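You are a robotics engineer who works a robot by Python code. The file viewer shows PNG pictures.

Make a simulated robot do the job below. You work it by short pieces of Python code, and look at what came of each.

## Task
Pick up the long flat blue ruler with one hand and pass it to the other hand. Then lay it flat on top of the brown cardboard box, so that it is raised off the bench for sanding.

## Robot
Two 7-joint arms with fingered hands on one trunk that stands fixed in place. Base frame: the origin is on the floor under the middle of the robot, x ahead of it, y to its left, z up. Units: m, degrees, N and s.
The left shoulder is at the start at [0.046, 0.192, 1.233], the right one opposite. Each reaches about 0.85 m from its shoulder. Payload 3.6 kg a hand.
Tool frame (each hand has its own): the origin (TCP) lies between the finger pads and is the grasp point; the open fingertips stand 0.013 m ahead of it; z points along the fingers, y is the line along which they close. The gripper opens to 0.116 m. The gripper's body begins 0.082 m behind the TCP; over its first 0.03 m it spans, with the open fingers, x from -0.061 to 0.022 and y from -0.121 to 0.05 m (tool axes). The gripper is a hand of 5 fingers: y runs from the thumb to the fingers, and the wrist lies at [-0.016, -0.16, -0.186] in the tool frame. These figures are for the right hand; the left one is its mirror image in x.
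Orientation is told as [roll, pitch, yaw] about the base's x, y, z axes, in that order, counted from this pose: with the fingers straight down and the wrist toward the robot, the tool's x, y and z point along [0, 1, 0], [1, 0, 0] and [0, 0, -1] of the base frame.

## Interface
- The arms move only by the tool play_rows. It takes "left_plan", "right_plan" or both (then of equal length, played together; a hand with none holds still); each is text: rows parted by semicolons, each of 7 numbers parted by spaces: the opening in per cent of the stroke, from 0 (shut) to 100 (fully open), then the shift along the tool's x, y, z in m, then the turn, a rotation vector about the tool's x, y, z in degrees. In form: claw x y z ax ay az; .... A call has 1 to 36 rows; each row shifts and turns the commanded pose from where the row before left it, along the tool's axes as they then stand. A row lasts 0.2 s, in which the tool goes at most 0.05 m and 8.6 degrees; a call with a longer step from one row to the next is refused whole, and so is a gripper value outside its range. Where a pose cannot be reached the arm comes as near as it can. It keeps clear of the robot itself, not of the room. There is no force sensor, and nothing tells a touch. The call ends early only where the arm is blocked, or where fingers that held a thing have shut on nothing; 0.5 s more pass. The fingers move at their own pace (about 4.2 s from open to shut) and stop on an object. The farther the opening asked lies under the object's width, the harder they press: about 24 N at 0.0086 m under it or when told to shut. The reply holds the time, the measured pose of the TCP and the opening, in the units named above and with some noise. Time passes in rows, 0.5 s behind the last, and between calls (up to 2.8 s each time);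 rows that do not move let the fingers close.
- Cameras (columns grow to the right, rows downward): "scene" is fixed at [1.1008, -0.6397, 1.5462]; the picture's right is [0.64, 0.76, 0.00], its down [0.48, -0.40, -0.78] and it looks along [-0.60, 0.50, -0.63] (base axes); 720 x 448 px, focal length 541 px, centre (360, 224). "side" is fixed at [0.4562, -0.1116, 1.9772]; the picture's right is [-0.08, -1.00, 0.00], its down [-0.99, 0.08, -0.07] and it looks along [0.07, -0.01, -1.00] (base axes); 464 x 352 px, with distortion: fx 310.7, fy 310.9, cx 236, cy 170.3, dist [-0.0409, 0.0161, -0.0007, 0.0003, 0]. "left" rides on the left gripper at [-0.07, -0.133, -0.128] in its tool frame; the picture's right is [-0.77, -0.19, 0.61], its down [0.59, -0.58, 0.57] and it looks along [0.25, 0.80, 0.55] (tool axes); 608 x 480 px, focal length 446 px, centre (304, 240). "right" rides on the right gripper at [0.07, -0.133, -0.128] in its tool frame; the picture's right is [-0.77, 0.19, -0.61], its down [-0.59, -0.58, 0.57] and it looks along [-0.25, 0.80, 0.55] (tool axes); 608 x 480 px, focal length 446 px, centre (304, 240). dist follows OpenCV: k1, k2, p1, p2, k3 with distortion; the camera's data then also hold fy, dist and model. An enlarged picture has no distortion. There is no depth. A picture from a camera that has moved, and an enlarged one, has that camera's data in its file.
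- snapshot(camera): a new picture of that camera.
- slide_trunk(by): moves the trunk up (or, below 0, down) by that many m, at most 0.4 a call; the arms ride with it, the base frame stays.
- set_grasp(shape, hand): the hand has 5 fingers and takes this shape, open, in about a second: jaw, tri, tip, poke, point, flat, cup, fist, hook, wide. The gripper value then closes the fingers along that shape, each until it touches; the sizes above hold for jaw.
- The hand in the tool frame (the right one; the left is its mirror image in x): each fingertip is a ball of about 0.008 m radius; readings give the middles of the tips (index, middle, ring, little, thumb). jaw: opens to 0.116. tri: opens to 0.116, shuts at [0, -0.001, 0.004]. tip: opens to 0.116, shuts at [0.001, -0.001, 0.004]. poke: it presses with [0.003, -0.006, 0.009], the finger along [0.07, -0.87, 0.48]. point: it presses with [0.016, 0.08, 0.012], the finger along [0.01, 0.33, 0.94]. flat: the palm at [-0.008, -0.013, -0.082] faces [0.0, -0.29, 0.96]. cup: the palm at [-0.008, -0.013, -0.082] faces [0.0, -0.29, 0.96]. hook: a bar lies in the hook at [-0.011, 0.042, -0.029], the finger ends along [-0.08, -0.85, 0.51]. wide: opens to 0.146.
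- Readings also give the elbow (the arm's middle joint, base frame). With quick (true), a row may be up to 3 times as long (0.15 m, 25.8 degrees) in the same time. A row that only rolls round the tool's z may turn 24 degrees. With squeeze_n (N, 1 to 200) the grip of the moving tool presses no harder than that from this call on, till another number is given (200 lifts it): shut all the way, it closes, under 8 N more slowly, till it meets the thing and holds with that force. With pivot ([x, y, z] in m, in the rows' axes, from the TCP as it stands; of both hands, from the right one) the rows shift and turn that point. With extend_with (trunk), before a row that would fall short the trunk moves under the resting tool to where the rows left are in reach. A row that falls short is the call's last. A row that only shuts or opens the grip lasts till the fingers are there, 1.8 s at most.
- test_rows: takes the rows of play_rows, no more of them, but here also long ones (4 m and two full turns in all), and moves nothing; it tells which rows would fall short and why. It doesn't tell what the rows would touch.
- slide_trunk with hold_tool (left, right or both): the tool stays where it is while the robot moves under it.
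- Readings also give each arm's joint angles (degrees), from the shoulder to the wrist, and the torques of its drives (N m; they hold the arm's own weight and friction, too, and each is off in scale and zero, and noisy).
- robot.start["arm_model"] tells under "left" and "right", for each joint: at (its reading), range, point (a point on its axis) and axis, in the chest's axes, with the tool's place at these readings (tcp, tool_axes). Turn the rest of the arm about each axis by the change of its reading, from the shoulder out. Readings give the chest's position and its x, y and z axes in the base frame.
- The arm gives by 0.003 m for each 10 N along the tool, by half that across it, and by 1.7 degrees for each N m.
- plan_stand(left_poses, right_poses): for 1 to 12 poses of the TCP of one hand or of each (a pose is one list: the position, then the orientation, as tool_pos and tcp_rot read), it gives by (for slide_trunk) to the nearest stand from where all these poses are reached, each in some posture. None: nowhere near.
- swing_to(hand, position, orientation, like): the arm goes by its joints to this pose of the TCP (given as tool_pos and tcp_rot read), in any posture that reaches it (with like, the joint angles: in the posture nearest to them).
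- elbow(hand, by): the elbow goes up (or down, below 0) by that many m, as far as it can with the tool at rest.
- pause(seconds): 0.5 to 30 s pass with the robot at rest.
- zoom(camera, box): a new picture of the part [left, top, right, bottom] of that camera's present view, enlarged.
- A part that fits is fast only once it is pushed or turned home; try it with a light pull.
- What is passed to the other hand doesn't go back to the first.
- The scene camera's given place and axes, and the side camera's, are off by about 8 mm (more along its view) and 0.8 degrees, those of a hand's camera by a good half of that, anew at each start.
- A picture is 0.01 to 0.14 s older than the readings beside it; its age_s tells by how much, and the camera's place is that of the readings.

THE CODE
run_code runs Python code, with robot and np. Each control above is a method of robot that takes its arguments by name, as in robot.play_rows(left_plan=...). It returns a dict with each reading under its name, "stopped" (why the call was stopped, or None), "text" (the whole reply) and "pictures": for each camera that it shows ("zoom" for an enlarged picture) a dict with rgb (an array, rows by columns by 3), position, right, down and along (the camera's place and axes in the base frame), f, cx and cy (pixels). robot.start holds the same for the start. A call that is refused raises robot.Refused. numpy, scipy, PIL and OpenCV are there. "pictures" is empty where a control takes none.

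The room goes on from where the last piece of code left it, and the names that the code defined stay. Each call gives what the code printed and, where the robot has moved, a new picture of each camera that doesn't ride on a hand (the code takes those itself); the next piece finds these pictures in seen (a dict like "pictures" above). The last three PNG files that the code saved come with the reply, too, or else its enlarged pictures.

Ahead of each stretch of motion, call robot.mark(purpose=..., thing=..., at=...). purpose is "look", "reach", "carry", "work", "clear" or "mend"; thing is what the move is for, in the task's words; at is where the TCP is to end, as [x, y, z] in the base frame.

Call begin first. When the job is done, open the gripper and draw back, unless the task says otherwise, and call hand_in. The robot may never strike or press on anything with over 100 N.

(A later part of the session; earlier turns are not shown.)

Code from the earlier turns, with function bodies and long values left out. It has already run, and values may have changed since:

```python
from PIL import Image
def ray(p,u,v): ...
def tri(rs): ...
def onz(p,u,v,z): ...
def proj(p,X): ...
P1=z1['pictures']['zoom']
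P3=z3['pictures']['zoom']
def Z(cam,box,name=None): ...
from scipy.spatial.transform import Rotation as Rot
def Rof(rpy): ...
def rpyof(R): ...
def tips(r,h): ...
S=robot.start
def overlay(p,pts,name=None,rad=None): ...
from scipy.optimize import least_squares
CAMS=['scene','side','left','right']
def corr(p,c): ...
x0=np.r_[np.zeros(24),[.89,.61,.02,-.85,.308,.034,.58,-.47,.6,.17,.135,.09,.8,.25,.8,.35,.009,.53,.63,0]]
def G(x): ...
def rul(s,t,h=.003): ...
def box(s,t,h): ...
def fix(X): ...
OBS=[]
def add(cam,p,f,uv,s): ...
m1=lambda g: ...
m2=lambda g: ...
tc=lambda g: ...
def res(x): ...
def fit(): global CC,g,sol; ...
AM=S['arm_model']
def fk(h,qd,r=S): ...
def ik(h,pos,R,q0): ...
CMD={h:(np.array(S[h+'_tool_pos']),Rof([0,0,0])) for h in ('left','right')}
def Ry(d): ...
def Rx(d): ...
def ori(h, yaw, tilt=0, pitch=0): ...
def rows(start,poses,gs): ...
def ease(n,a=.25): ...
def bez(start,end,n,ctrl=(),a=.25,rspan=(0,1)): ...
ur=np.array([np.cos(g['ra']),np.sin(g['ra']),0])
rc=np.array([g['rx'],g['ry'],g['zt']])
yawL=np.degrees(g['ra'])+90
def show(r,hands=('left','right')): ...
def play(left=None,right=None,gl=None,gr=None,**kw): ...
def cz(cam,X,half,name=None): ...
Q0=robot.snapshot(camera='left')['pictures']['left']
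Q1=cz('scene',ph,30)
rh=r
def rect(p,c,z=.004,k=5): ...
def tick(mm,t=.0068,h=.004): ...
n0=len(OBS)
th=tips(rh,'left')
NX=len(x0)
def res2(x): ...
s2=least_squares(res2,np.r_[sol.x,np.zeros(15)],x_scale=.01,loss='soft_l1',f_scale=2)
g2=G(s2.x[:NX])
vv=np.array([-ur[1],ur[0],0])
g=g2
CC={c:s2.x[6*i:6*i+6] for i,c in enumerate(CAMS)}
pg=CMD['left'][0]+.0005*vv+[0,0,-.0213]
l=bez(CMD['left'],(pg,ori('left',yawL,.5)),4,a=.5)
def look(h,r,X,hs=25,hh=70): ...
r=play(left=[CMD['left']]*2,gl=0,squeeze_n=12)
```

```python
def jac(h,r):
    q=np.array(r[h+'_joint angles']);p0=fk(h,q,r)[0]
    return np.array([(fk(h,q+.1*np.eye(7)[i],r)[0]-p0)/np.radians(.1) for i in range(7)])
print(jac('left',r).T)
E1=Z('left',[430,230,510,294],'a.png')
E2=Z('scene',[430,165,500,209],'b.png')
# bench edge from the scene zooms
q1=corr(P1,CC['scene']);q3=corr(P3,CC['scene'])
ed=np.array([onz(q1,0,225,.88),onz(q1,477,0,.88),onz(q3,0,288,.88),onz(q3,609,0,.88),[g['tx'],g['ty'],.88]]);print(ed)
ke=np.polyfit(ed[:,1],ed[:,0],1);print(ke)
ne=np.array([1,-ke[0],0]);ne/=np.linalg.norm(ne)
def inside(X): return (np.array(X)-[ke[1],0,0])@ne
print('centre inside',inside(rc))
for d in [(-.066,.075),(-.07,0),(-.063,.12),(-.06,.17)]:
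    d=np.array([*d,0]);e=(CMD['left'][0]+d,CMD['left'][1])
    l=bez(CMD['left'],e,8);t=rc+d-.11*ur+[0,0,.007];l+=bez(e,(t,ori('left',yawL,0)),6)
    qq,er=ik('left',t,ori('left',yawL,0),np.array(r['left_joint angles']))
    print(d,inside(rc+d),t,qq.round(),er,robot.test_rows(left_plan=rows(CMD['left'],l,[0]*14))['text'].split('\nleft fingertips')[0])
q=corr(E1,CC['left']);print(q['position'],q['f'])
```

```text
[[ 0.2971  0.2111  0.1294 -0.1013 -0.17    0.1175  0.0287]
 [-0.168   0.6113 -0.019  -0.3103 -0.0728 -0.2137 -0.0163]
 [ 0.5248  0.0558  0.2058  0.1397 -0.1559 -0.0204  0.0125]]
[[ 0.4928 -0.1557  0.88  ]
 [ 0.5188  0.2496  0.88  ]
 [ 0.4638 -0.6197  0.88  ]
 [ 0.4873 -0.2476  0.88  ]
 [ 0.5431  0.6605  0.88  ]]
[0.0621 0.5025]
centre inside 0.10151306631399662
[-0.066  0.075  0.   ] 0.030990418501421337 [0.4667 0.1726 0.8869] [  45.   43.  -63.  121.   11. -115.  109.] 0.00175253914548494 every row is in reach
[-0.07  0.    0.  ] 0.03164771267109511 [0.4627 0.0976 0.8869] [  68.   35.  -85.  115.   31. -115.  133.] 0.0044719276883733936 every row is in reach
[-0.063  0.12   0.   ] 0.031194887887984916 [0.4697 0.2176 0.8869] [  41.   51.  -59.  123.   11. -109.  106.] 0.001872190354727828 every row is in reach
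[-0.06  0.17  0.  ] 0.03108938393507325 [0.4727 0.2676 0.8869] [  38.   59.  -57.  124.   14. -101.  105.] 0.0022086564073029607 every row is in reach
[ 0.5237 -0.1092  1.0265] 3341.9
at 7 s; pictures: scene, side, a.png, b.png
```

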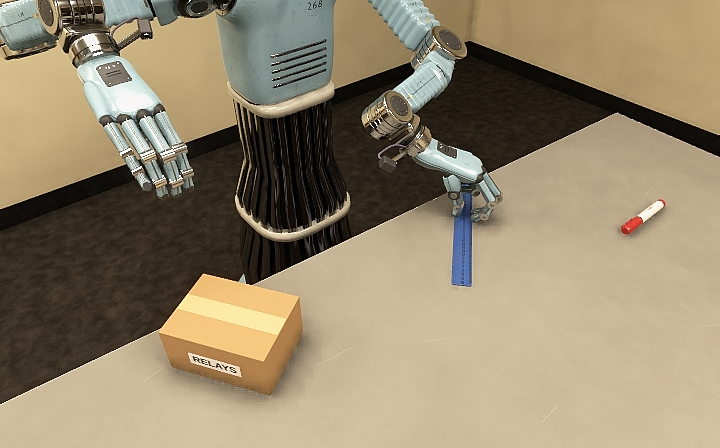

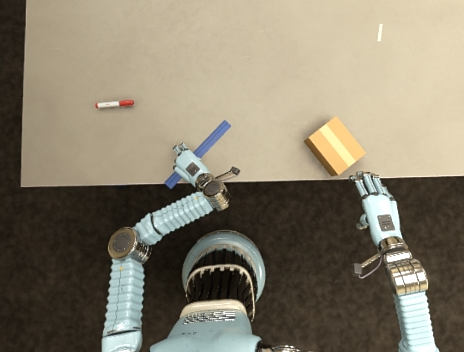

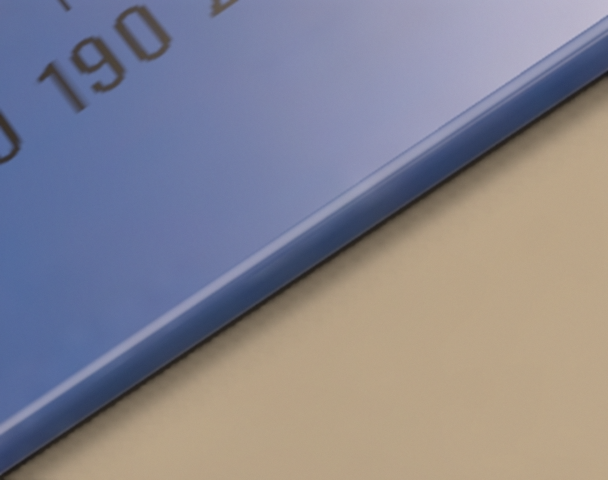

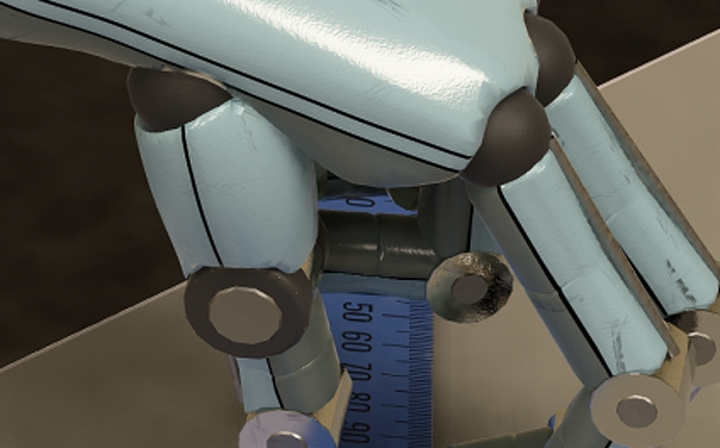

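```python
d=np.array([-.063,.10,0])
p1=(CMD['left'][0]+[0,0,-.003],CMD['left'][1]);p2=(p1[0]+d,p1[1])
robot.mark(purpose='work',thing='long flat blue ruler',at=p2[0].tolist())
l=bez(CMD['left'],p1,2)+bez(p1,p2,10,a=.3)
r=play(left=l,gl=12)
A3,B3=look('left',r,p2[0],hs=50,hh=200)
print(tips(r,'left'))
S3=cz('side',rc+d,45,'a.png')
```

```text
stopped: None t 10.3 chest [0.0189, -0.0009, 1.2339]
left pos [0.5245, 0.1355, 0.8946] cmd [0.5228 0.1377 0.8876] rot [-0.9, -0.2, 40.9] cmd [-0.5  0.  41.2] gap 0.0159
  tips [[-0.01, 0.016, 0.0038], [0.0088, 0.0144, 0.0035], [0.0257, -0.025, -0.0651], [0.0386, -0.0273, -0.071], [-0.0004, -0.0154, 0.0032]]
  q [49.9, 35.4, -60.3, 108.2, 10.6, -111.0, 103.7] tau [11.8, 2.98, 2.94, 1.59, 0.14, -0.43, -0.3]
[[0.5432 0.1384 0.891 ]
 [0.5297 0.1515 0.891 ]
 [0.4879 0.1392 0.9592]
 [0.4777 0.1475 0.9649]
 [0.5132 0.1251 0.8914]]
at 10 s; pictures: scene, side, b.png, c.png, a.png
```

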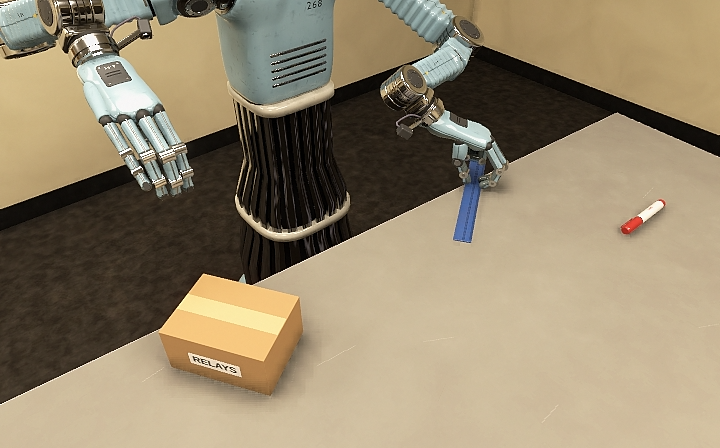

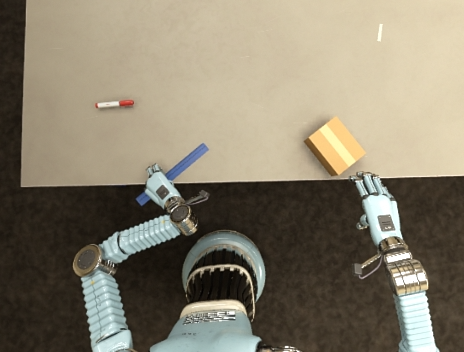

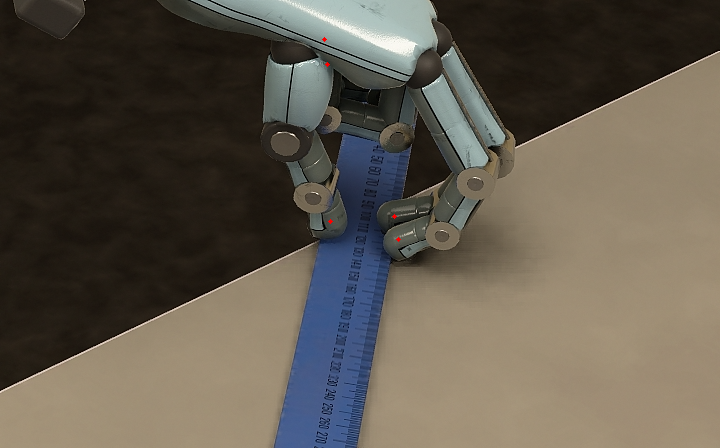

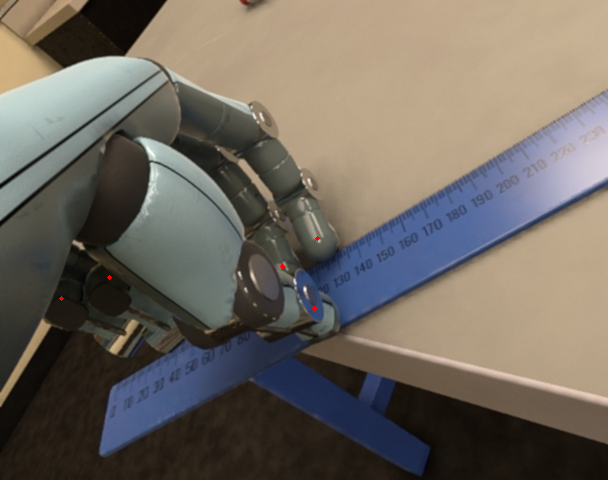

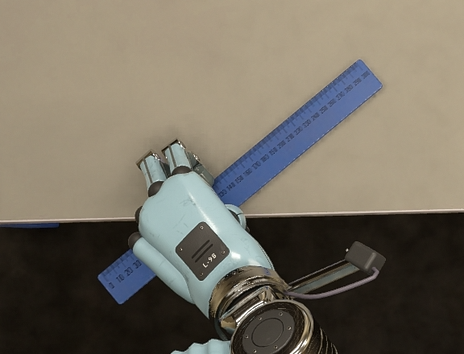

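```python
q=corr(S3,CC['side'])
c4=np.array([onz(q,*uv,.883) for uv in [(96,278),(120,305.5),(383.5,86),(361,58)]]);print(c4)
rc=c4.mean(0);ur=(c4[2]+c4[3]-c4[0]-c4[1]);ur/=np.linalg.norm(ur);vv=np.array([-ur[1],ur[0],0])
print(rc,np.degrees(np.arctan2(ur[1],ur[0])),inside(rc),ur@ne,vv@ne)
for s in (-.11,-.12,-.13): print(s,'index',inside(rc+(s+.01)*ur+.028*vv),'DIP',inside(rc+(s+.006)*ur+.047*vv))
g['rx'],g['ry'],g['ra']=rc[0],rc[1],np.arctan2(ur[1],ur[0])
Image.fromarray(np.vstack([rect(p,c)[0] for p,c in ((S3,'side'),(A3,'scene'),(B3,'left'))])).save('a.png')
print([inside(t) for t in tips(r,'left')[[0,1,4]]])
```

```text
[[ 0.4639  0.2473  0.883 ]
 [ 0.4372  0.2272  0.883 ]
 [ 0.6161 -0.0276  0.883 ]
 [ 0.6438 -0.0091  0.883 ]]
[0.5402 0.1095 0.883 ] -54.935940644928436 0.030842676946301887 0.6241301524603203 0.7813203906144118
-0.11 index -0.009693367362526607 DIP 0.0026551994493058955
-0.12 index -0.015934668887129827 DIP -0.0035861020752973216
-0.13 index -0.022175970411733043 DIP -0.009827403599900541
[np.float64(0.0319893148777186), np.float64(0.017679142279932263), np.float64(0.0028456879712062096)]
at 10 s; pictures: a.png
```

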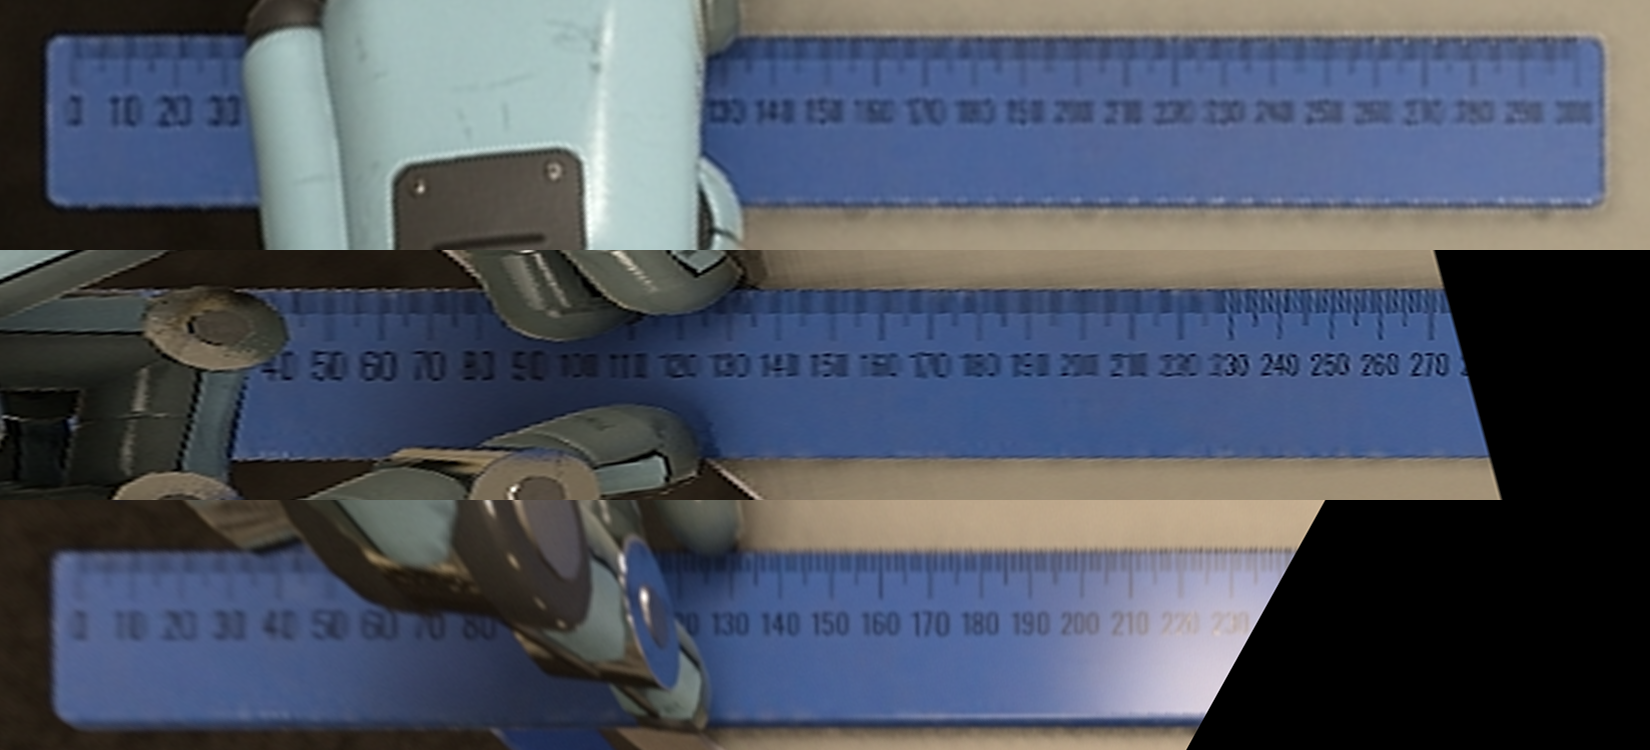

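```python
for rr,pa,ua,pb,ub in ((r,A3,(442,235),B3,(310,181)),(rh,Q1,(549,244),Q0,(299,219))):
    X,e=tri([ray(corr(pa,CC['scene']),*ua),ray(corr(pb,CC['left']),*ub)])
    print(Rof(rr['left_tcp_rot']).T@(X-rr['left_tool_pos']),e,rr['left_fingertips'][0])
rc=rc+.0007*vv;g['rx'],g['ry']=rc[:2]
yawL=np.degrees(g['ra'])+90
t=rc-.115*ur;t[2]=.884
l=bez(CMD['left'],(t,ori('left',yawL,0)),8)
print(t,robot.test_rows(left_plan=rows(CMD['left'],l,[0]*8))['text'])
```

```text
[-0.0203  0.0344 -0.0077] [0.0002, 0.0002] [-0.01, 0.016, 0.0038]
[-0.0189  0.046  -0.012 ] [0.0005, 0.0005] [-0.0099, 0.031, 0.0052]
[0.4748 0.204  0.884 ] every row is in reach
left fingertips at the last pose, as now bent (base frame): [[0.495, 0.205, 0.882], [0.482, 0.219, 0.883], [0.44, 0.211, 0.951], [0.431, 0.219, 0.957], [0.462, 0.194, 0.883]]
at 10 s; pictures: scene, side
```

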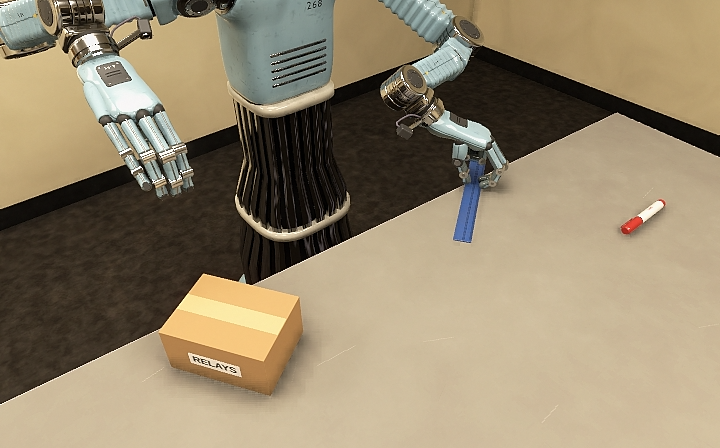

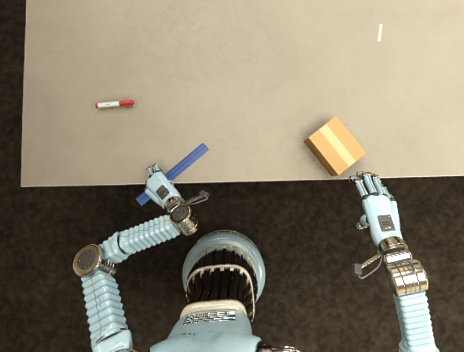

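```python
t=rc-.116*ur;t[2]=.886
robot.mark(purpose='reach',thing='long flat blue ruler',at=t.tolist())
p1=(CMD['left'][0]+[0,0,.012],CMD['left'][1])
l=bez(CMD['left'],p1,2)+bez(p1,(t,ori('left',yawL,0)),8,ctrl=[p1[0]+[0,0,.012],t+[0,0,.04]],rspan=(0,.8),a=.4)
r=play(left=l,gl=[12]*2+[36]*8)
def rel(r,h):
    T=tips(r,h);return np.c_[(T-rc)@ur,(T-rc)@vv,T[:,2]]
print(rel(r,'left'))
A4,B4=look('left',r,t,hs=25,hh=100)
Image.fromarray(np.vstack([rect(p,c)[0] for p,c in ((cz('side',rc,45),'side'),(cz('scene',rc,50),'scene'),(A4,'scene'),(B4,'left'))])).save('a.png')
```

```text
stopped: None t 12.6 chest [0.0203, -0.0007, 1.234]
left pos [0.4742, 0.2033, 0.8875] cmd [0.4742 0.2048 0.886 ] rot [0.0, 0.0, 35.0] cmd [ 0.   0.  35.1] gap 0.0423
  tips [[-0.0103, 0.0281, 0.0053], [0.0091, 0.0289, 0.0051], [0.0252, -0.0259, -0.0507], [0.0369, -0.0289, -0.0605], [-0.0006, -0.0309, 0.0053]]
  q [40.9, 51.3, -59.7, 124.5, 10.1, -105.2, 102.0] tau [13.65, 5.23, 4.95, 2.76, -1.3, -0.06, -0.02]
[[-0.1044  0.0272  0.8822]
 [-0.1238  0.0281  0.8824]
 [-0.14   -0.0267  0.9382]
 [-0.1517 -0.0297  0.948 ]
 [-0.1142 -0.0318  0.8822]]
at 13 s; pictures: scene, side, b.png, c.png, a.png
```

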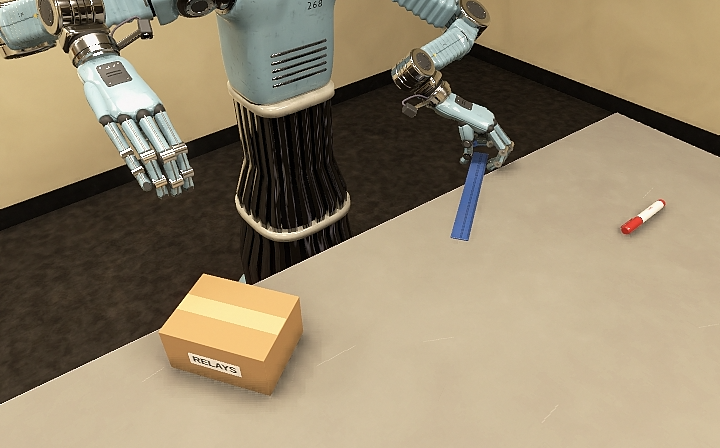

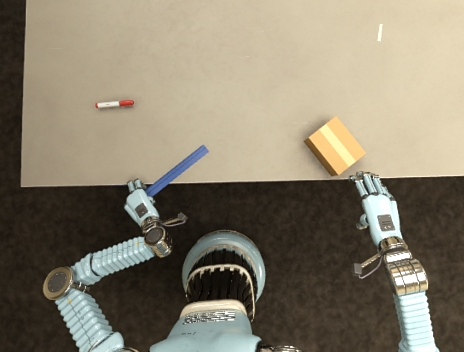

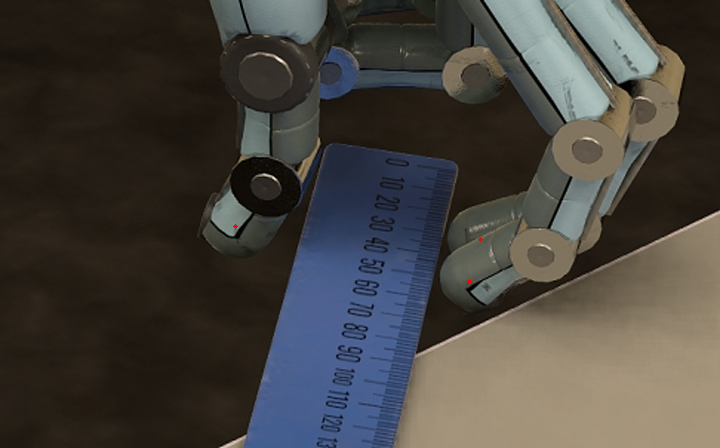

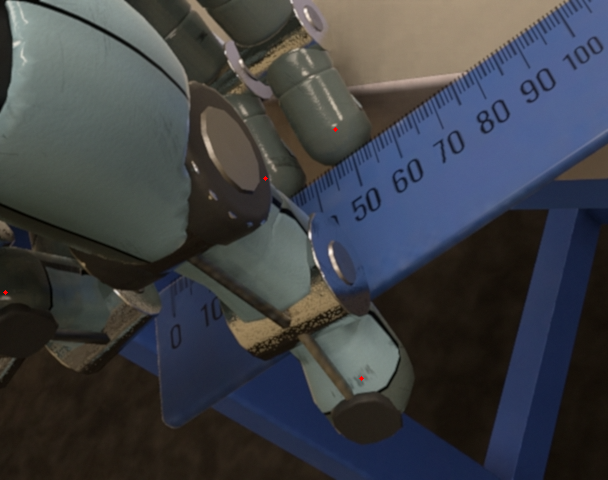

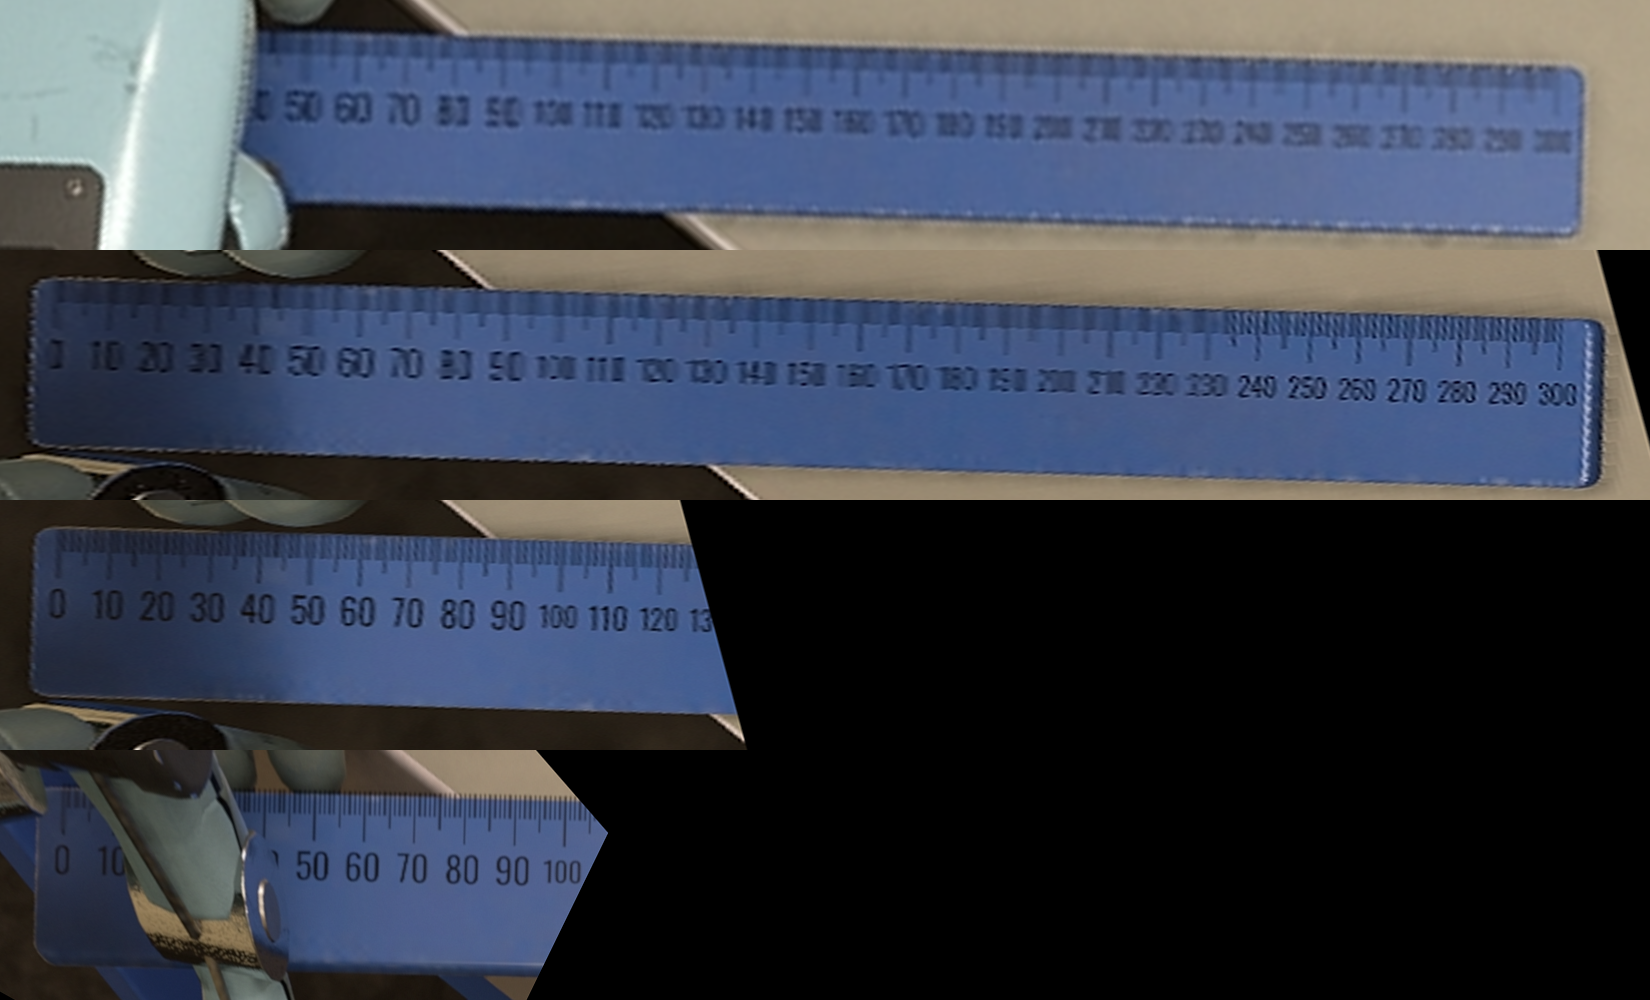

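```python
t=CMD['left'][0]+.0028*vv+[0,0,-.0017]-.001*ur
yawL-=1.5
robot.mark(purpose='reach',thing='long flat blue ruler',at=t.tolist())
e=(t,ori('left',yawL,0))
r=play(left=[e,e,e,e],gl=[36,36,0,0],squeeze_n=18)
print(rel(r,'left'))
A5,B5=look('left',r,t,hs=25,hh=100)
Image.fromarray(np.vstack([rect(p,c)[0] for p,c in ((cz('side',rc,45),'side'),(cz('scene',rc,50),'scene'),(A5,'scene'),(B5,'left'))])).save('a.png')
```

```text
stopped: None t 14.6 chest [0.0202, -0.0006, 1.234]
left pos [0.4765, 0.2054, 0.8871] cmd [0.4759 0.2073 0.8843] rot [0.1, -0.1, 33.7] cmd [ 0.   0.  33.6] gap 0.0277
  tips [[-0.0084, 0.0217, 0.0048], [0.0089, 0.0221, 0.0034], [0.0253, -0.0278, -0.061], [0.0364, -0.0285, -0.0686], [0.0002, -0.0234, 0.004]]
  q [40.5, 52.3, -59.7, 124.6, 10.1, -103.2, 101.2] tau [13.86, 4.94, 4.96, 3.04, -1.23, -0.05, -0.12]
[[-0.1062  0.0237  0.8823]
 [-0.1235  0.0245  0.8838]
 [-0.141  -0.0251  0.9481]
 [-0.1521 -0.0255  0.9557]
 [-0.1159 -0.0212  0.8831]]
at 15 s; pictures: scene, side, b.png, c.png, a.png
```

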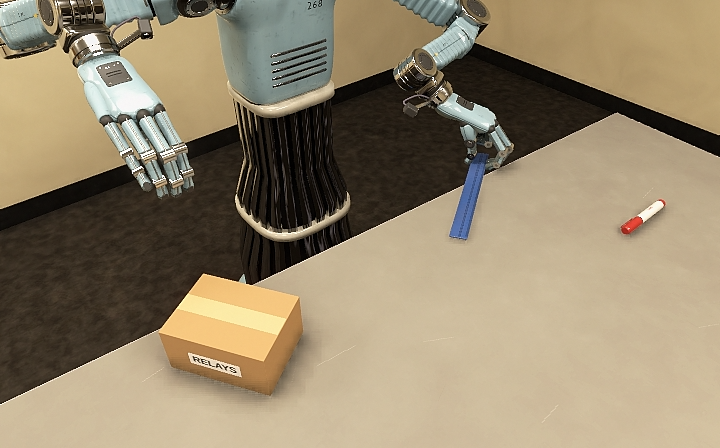

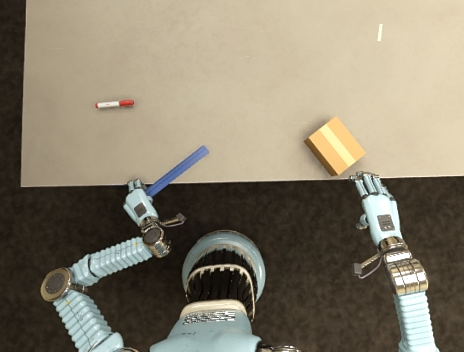

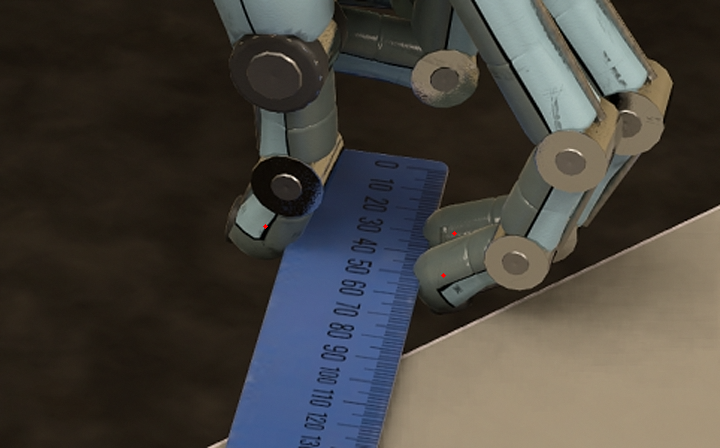

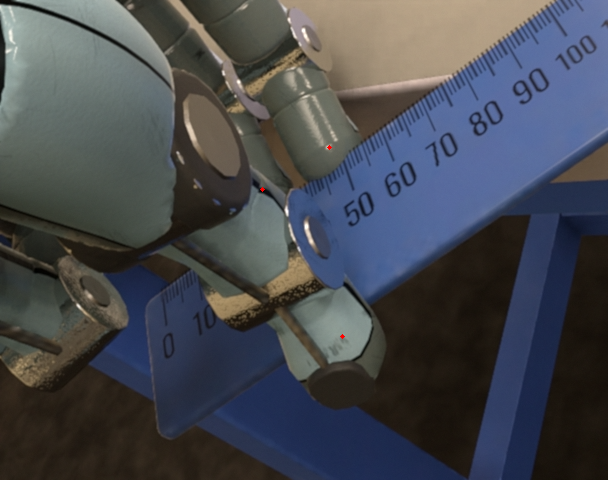

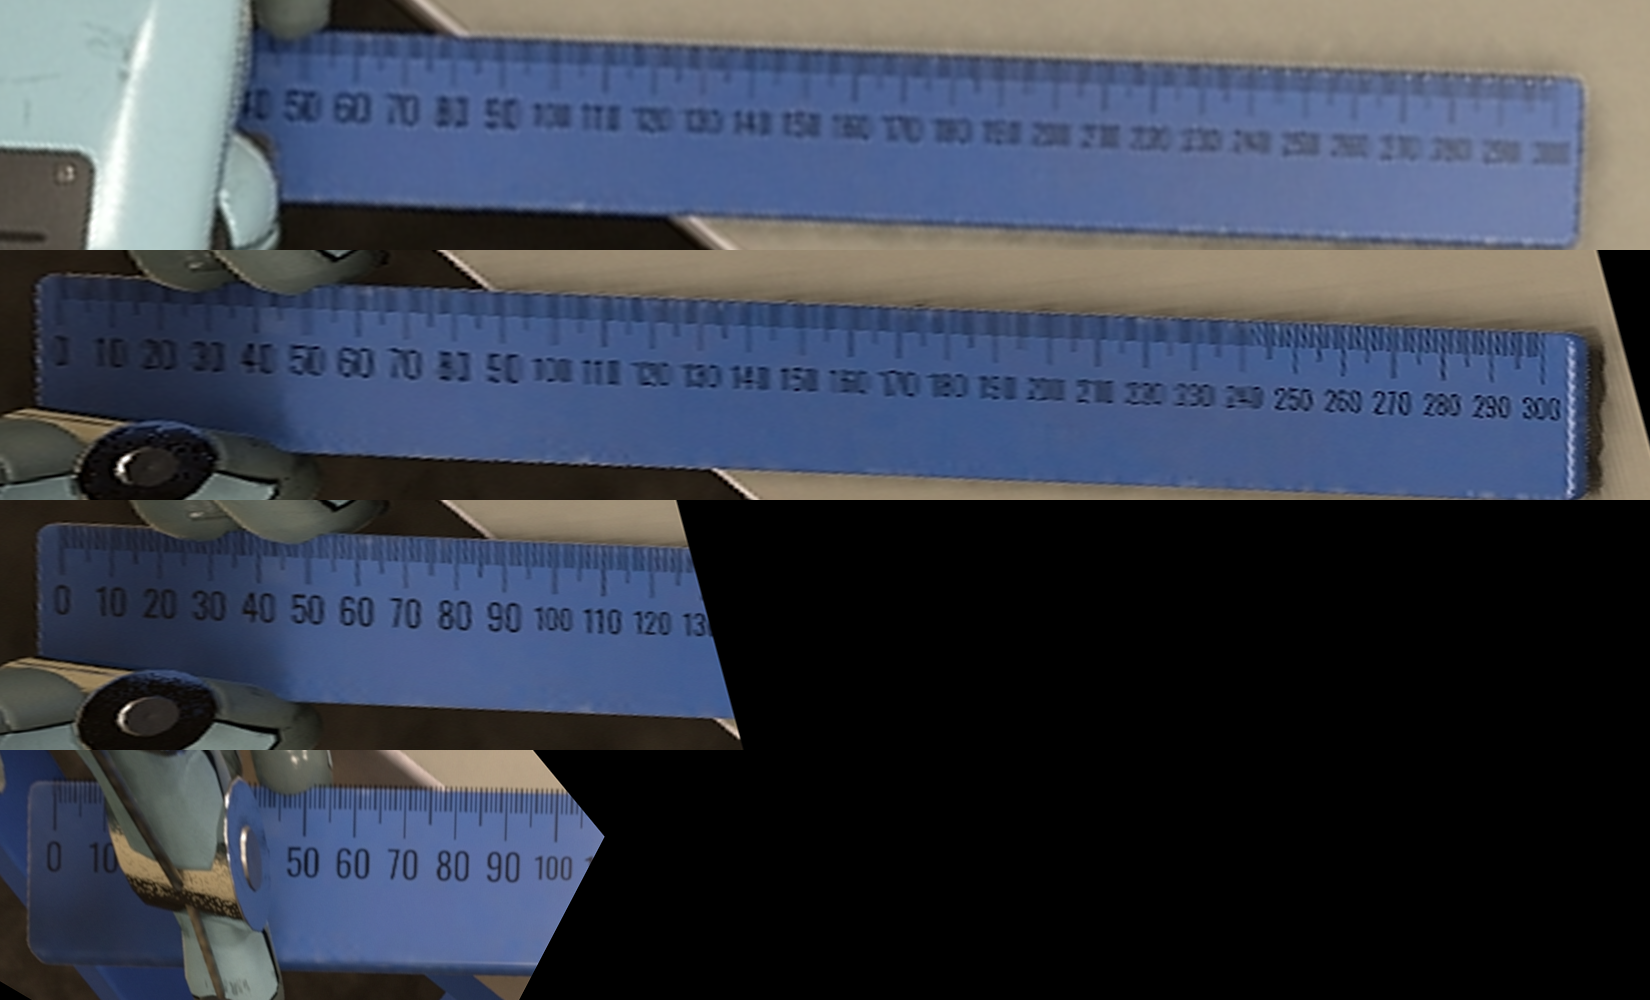

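```python
p0=CMD['left'][0];t=p0+[.02,-.02,.035]
robot.mark(purpose='carry',thing='long flat blue ruler',at=t.tolist())
l=bez(CMD['left'],(t,CMD['left'][1]),6,ctrl=[p0+[0,0,.027]],a=.4)
r=play(left=l,gl=0)
print(rel(r,'left'))
A6,B6=look('left',r,t,hs=25,hh=100)
C6=cz('scene',t+.11*ur,52);S6=cz('side',t+.11*ur,45)
im=np.zeros((448,720+464,3),np.uint8);im[:,:720]=C6['rgb'];im[:354,720:]=S6['rgb'][:354];Image.fromarray(im).save('a.png')
```

```text
stopped: stopped in row 5 (left hand): the held thing left the tool; the commanded pose is now the measured one t 15.9 chest [0.019, 0.001, 1.2337]
left pos [0.4945, 0.1891, 0.9209] cmd [0.4959 0.1873 0.9193] rot [0.1, -0.1, 33.7] cmd [ 0.   0.  33.6] gap 0.0081
  tips [[-0.0093, 0.0097, 0.0044], [0.0095, 0.0108, 0.0035], [0.026, -0.0278, -0.0531], [0.0372, -0.0294, -0.0629], [-0.0004, -0.0114, 0.0031]]
  q [46.1, 50.1, -57.7, 123.9, 14.8, -107.4, 99.4] tau [15.4, 4.04, 5.15, 2.74, -1.21, -0.01, -0.15]
[[-0.0819  0.0171  0.9165]
 [-0.1007  0.0186  0.9174]
 [-0.118  -0.0197  0.974 ]
 [-0.1292 -0.021   0.9838]
 [-0.0913 -0.0038  0.9178]]
at 16 s; pictures: scene, side, b.png, c.png, a.png
```

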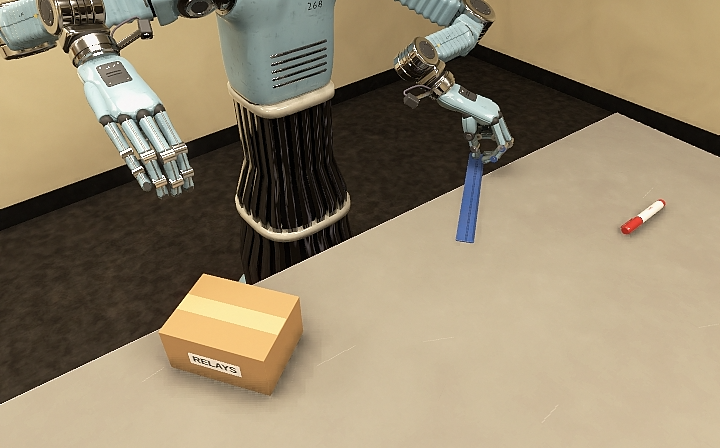

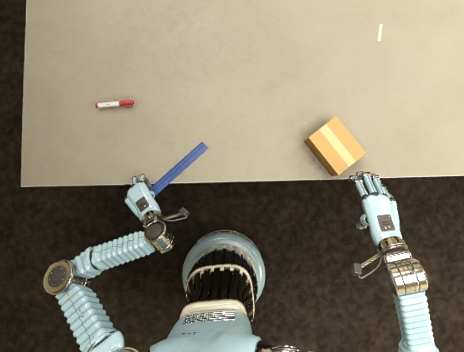

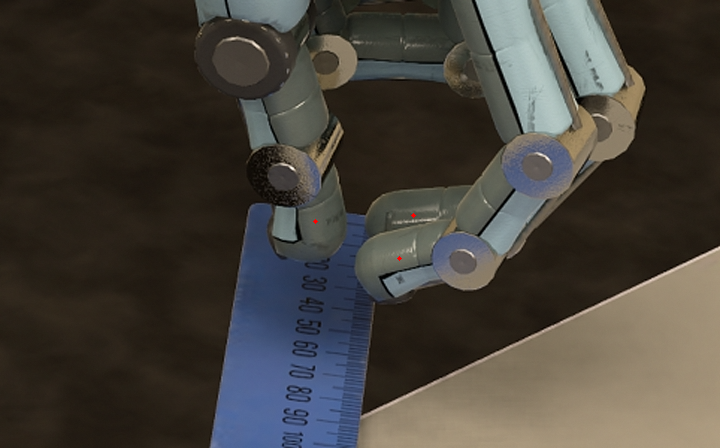

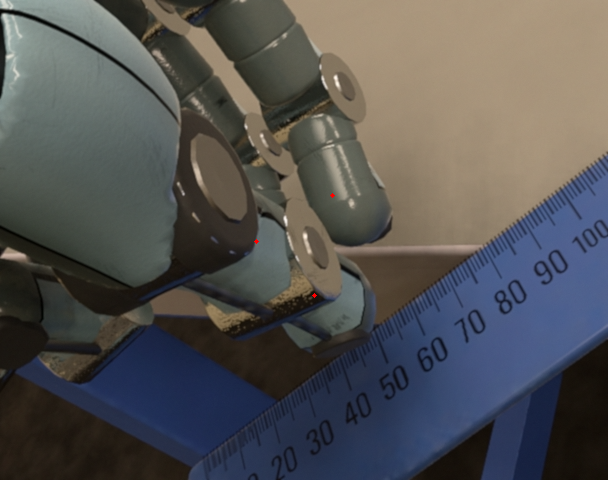

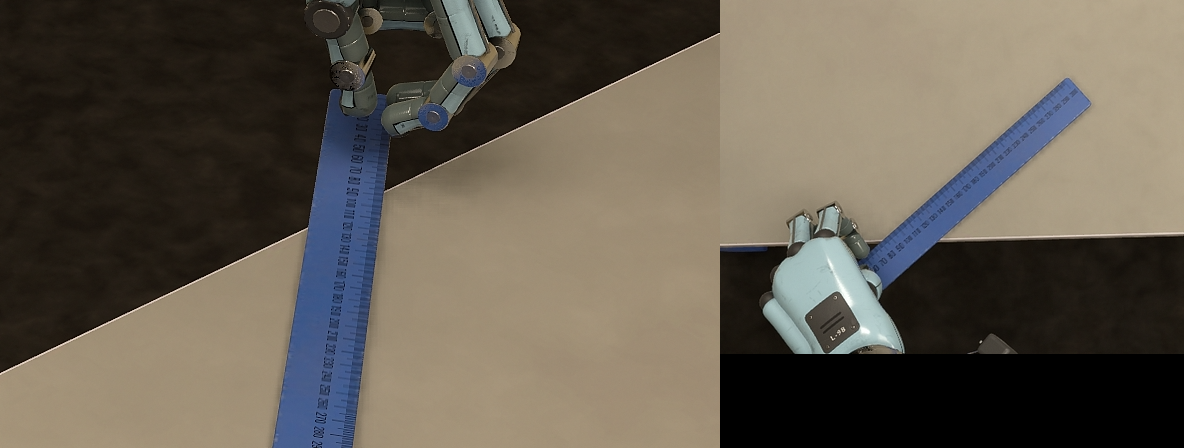

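```python
CMD['left']=(np.array(r['left_tool_pos']),Rof(r['left_tcp_rot']))
q=corr(S6,CC['side']);qs=corr(A6,CC['scene']);qc=corr(C6,CC['scene'])
f1,f2=onz(q,1092.5-720,103,.883),onz(q,1068-720,76.5,.883);n1=onz(qs,249,202,.883)
print(f1,f2,n1,np.linalg.norm(f1-n1))
ur=(f1-n1)/np.linalg.norm(f1-n1);vv=np.array([-ur[1],ur[0],0]);rc=(f1+n1)/2+.017*vv
g['rx'],g['ry'],g['ra']=rc[0],rc[1],np.arctan2(ur[1],ur[0]);print(rc,np.degrees(g['ra']),inside(rc))
Image.fromarray(np.vstack([rect(p,c)[0] for p,c in ((S6,'side'),(C6,'scene'),(A6,'scene'),(B6,'left'))])).save('a.png')
def sup(head):
    z=np.array([np.cos(np.radians(head)),np.sin(np.radians(head)),0]);y=np.array([0,0,-1.]);return np.c_[np.cross(y,z),y,z]
hd=np.degrees(g['ra'])+90
def ikm(h,pos,R,q0,rr=S):
    rg=np.array(AM[h]['range']);mid=rg.mean(1);hw=(rg[:,1]-rg[:,0])/2
    def f(qd):
        p,Rr,_=fk(h,qd,rr);return np.r_[(p-pos)*1000,Rot.from_matrix(Rr@R.T).as_rotvec()*300,((qd-mid)/hw)**4]
    s=least_squares(f,np.clip(q0,rg[:,0]+1,rg[:,1]-1),bounds=(rg[:,0],rg[:,1]),max_nfev=300);return s.x,np.linalg.norm(s.fun[:6])
q0=np.array(r['left_joint angles']);q0[6]-=180
for s,t_ in [(-.125,.003),(-.125,-.05),(-.17,-.04),(-.22,0)]:
  for dh in (0,-10):
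    p=rc+s*ur+t_*vv;qq,e=ikm('left',p,sup(hd+dh),q0);print(s,t_,dh,qq.round(),round(e,2),fk('left',qq)[2][[3,5]].round(2).tolist())
for h,p,hh in [('left',[.6,.1,1.0],0),('right',[.6,-.16,1.0],0),('left',[.62,.05,1.0],-15),('right',[.55,-.2,1.0],-15),('right',[.53,-.6,.96],-20),('right',[.452,-.543,.96],-57)]:
    qq,e=ikm(h,np.array(p),sup(hh),np.array([40,40,-30,110,20,-80,-120.]));print(h,p,hh,qq.round(),round(e,2),fk(h,qq)[2][[3,5]].round(2).tolist())
```

```text
[ 0.6215 -0.0257  0.883 ] [ 0.6477 -0.0054  0.883 ] [0.4343 0.222  0.883 ] 0.3104928281454994
[0.5414 0.1084 0.883 ] -52.92978664083566 0.032100155986100505
-0.125 0.003 0 [  81.   45. -110.  119.   36.  -90.  -36.] 0.0 [[0.34, 0.32, 1.21], [0.33, 0.08, 1.04]]
-0.125 0.003 -10 [  72.   52. -103.  125.   25.  -90.  -48.] 0.0 [[0.31, 0.36, 1.19], [0.31, 0.11, 1.04]]
-0.125 -0.05 0 [  88.   35. -118.  124.   42.  -92.  -21.] 0.0 [[0.36, 0.26, 1.23], [0.29, 0.05, 1.04]]
-0.125 -0.05 -10 [  81.   42. -115.  129.   30.  -94.  -32.] 0.0 [[0.35, 0.3, 1.21], [0.27, 0.08, 1.04]]
-0.17 -0.04 0 [  83.   44. -118.  130.   35.  -95.  -23.] 0.0 [[0.34, 0.31, 1.22], [0.27, 0.09, 1.04]]
-0.17 -0.04 -10 [  72.   52. -111.  135.   20.  -97.  -39.] 0.01 [[0.31, 0.37, 1.18], [0.25, 0.12, 1.04]]
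-0.22 0 0 [  67.   61. -105.  133.   22.  -94.  -40.] 0.01 [[0.28, 0.41, 1.19], [0.27, 0.16, 1.04]]
-0.22 0 -10 [ 44.  68. -83. 137.   9. -91. -63.] 0.01 [[0.2, 0.45, 1.15], [0.25, 0.18, 1.04]]
left [0.6, 0.1, 1.0] 0 [ 82.  53. -86. 113.  40. -70. -88.] 0.0 [[0.33, 0.35, 1.24], [0.41, 0.08, 1.16]]
right [0.6, -0.16, 1.0] 0 [ 76.  62. -82. 116.  39. -66. -94.] 0.0 [[0.29, -0.4, 1.24], [0.41, -0.14, 1.16]]
left [0.62, 0.05, 1.0] -15 [  81.   51.  -85.  108.   42.  -59. -103.] 0.0 [[0.33, 0.34, 1.24], [0.44, 0.08, 1.16]]
right [0.55, -0.2, 1.0] -15 [ 82.  64. -91. 125.  39. -78. -74.] 0.0 [[0.29, -0.39, 1.26], [0.37, -0.14, 1.16]]
right [0.53, -0.6, 0.96] -20 [  55.   98.  -86.   90.   60.  -19. -122.] 0.0 [[0.12, -0.49, 1.28], [0.36, -0.52, 1.12]]
right [0.452, -0.543, 0.96] -57 [ 48.  93. -71. 113.  40. -69. -70.] 0.0 [[0.14, -0.49, 1.26], [0.36, -0.38, 1.12]]
at 16 s; pictures: a.png
```

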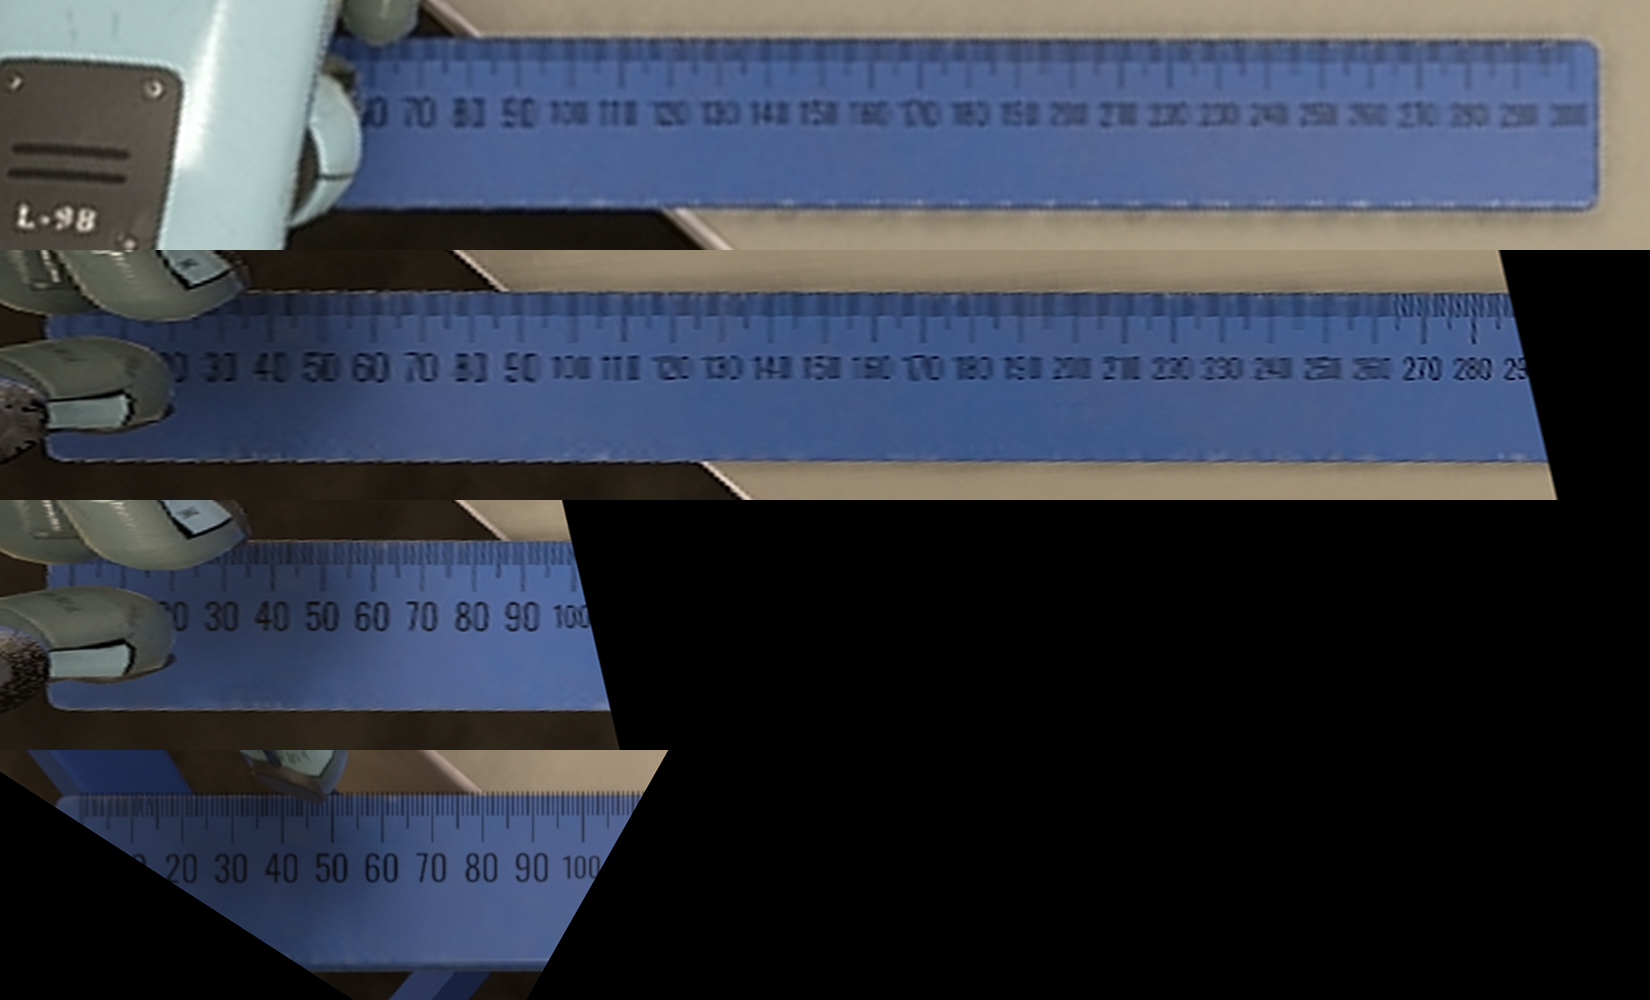

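```python
def roll_path(h,start,end,n,ctrl,rspan=(0,1),a=.12):
    ps=bez(start,(end[0],start[1]),n,ctrl=ctrl,a=a)
    w=Rot.from_matrix(start[1].T@end[1]).as_rotvec();th=np.linalg.norm(w);ax=w/th
    want=np.array([0,.65,.76])*(1 if h=='left' else -1)
    if ax@want<0: ax=-ax;th=2*np.pi-th
    return [(p,start[1]@Rot.from_rotvec(ax*th*np.clip((s-rspan[0])/(rspan[1]-rspan[0]),0,1)).as_matrix()) for (p,_),s in zip(ps,ease(n,a))]
def hand_spheres(h,G):
    y0=G/2+.008;P=[]
    def seg(a,b,r): P.extend([[*(np.array(a)*(1-k)+np.array(b)*k),r] for k in np.linspace(0,1,4)])
    for x,z,xm in ((.009,.005,.012),(-.01,.005,-.008),(-.028,0,-.029),(-.044,-.018,-.05)):
        tp=[x,y0,z];dp=[x,y0+.024*(1-y0/.075),z-.018];pp=[(x+xm)/2,.043+.45*y0,z-.045];mc=[xm,.02,-.085]
        seg(tp,dp,.009);seg(dp,pp,.01);seg(pp,mc,.012);seg(mc,[xm*.6,-.09,-.13],.02)
    seg([0,-y0,.004],[0,-y0+.005,-.03],.011);seg([0,-y0+.005,-.03],[0,-.06,-.1],.018)
    seg([.07,-.133,-.128],[.072,-.16,-.14],.017);seg([-.016,-.1,-.14],[-.016,-.16,-.186],.05)
    P=np.array(P)
    if h=='left': P[:,0]*=-1
    return P
def sdbox(X,c,R,hw):
    q=np.abs((X-c)@R)-hw;return np.linalg.norm(np.maximum(q,0),axis=1)+np.minimum(q.max(1),0)
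def Rz(d): return Rot.from_euler('z',d,degrees=True).as_matrix()
TAB=(np.array([ke[1],0,.83])+.4*ne,Rz(np.degrees(np.arctan2(ne[1],ne[0]))),np.array([.4,1,.05]))
BOX=(np.array([g['bx'],g['by'],.9195]),Rz(np.degrees(g['ba'])),np.array([.08,.0595,.04]))
def clear(h,ps,gs,obs):
    out=[]
    for (p,R),G in zip(ps,gs):
        P=hand_spheres(h,G);X=p+P[:,:3]@R.T
        out.append([int(1000*(sdbox(X,*o)-P[:,3]).min()) for o in obs])
    return np.array(out).T
def steps(start,ps):
    al=[start]+ps
    return max(np.linalg.norm(b[0]-a[0]) for a,b in zip(al,al[1:])),max(np.degrees(Rot.from_matrix(a[1].T@b[1]).magnitude()) for a,b in zip(al,al[1:]))
RUL=(rc-[0,0,.0016],Rz(np.degrees(g['ra'])),np.array([.156,.017,.0016]))
pre=rc-.132*ur-.045*vv;pre[2]=.882
p0=CMD['left'][0]
n=27
l=roll_path('left',CMD['left'],(pre,sup(hd)),n,[p0+[-.03,.01,.05],pre+[-.015,0,.10]],rspan=(0,.92))
gs=np.maximum(.04,.116-.0055*np.arange(n))
print(steps(CMD['left'],l));print(clear('left',l,gs,[TAB,RUL]))
gp=rc-.122*ur+.002*vv;gp[2]=.882
print(robot.test_rows(left_plan=rows(CMD['left'],l+bez(l[-1],(gp,sup(hd)),4),[34]*(n+4)))['text'])
```

```text
(np.float64(0.006185234651036095), np.float64(7.916534558212671))
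[[28 30 33 35 38 40 41 43 45 49 53 54 53 54 53 51 47 46 48 51 53 56 59 62
  61 60 60]
 [40 41 44 48 45 43 41 40 41 41 41 39 37 34 31 28 24 21 16 13 12 13 16 19
  22 24 25]]
every row is in reach
left fingertips at the last pose, as now bent (base frame): [[0.466, 0.218, 0.874], [0.478, 0.203, 0.873], [0.443, 0.156, 0.907], [0.443, 0.141, 0.91], [0.472, 0.209, 0.891]]
at 16 s; pictures: scene, side
```

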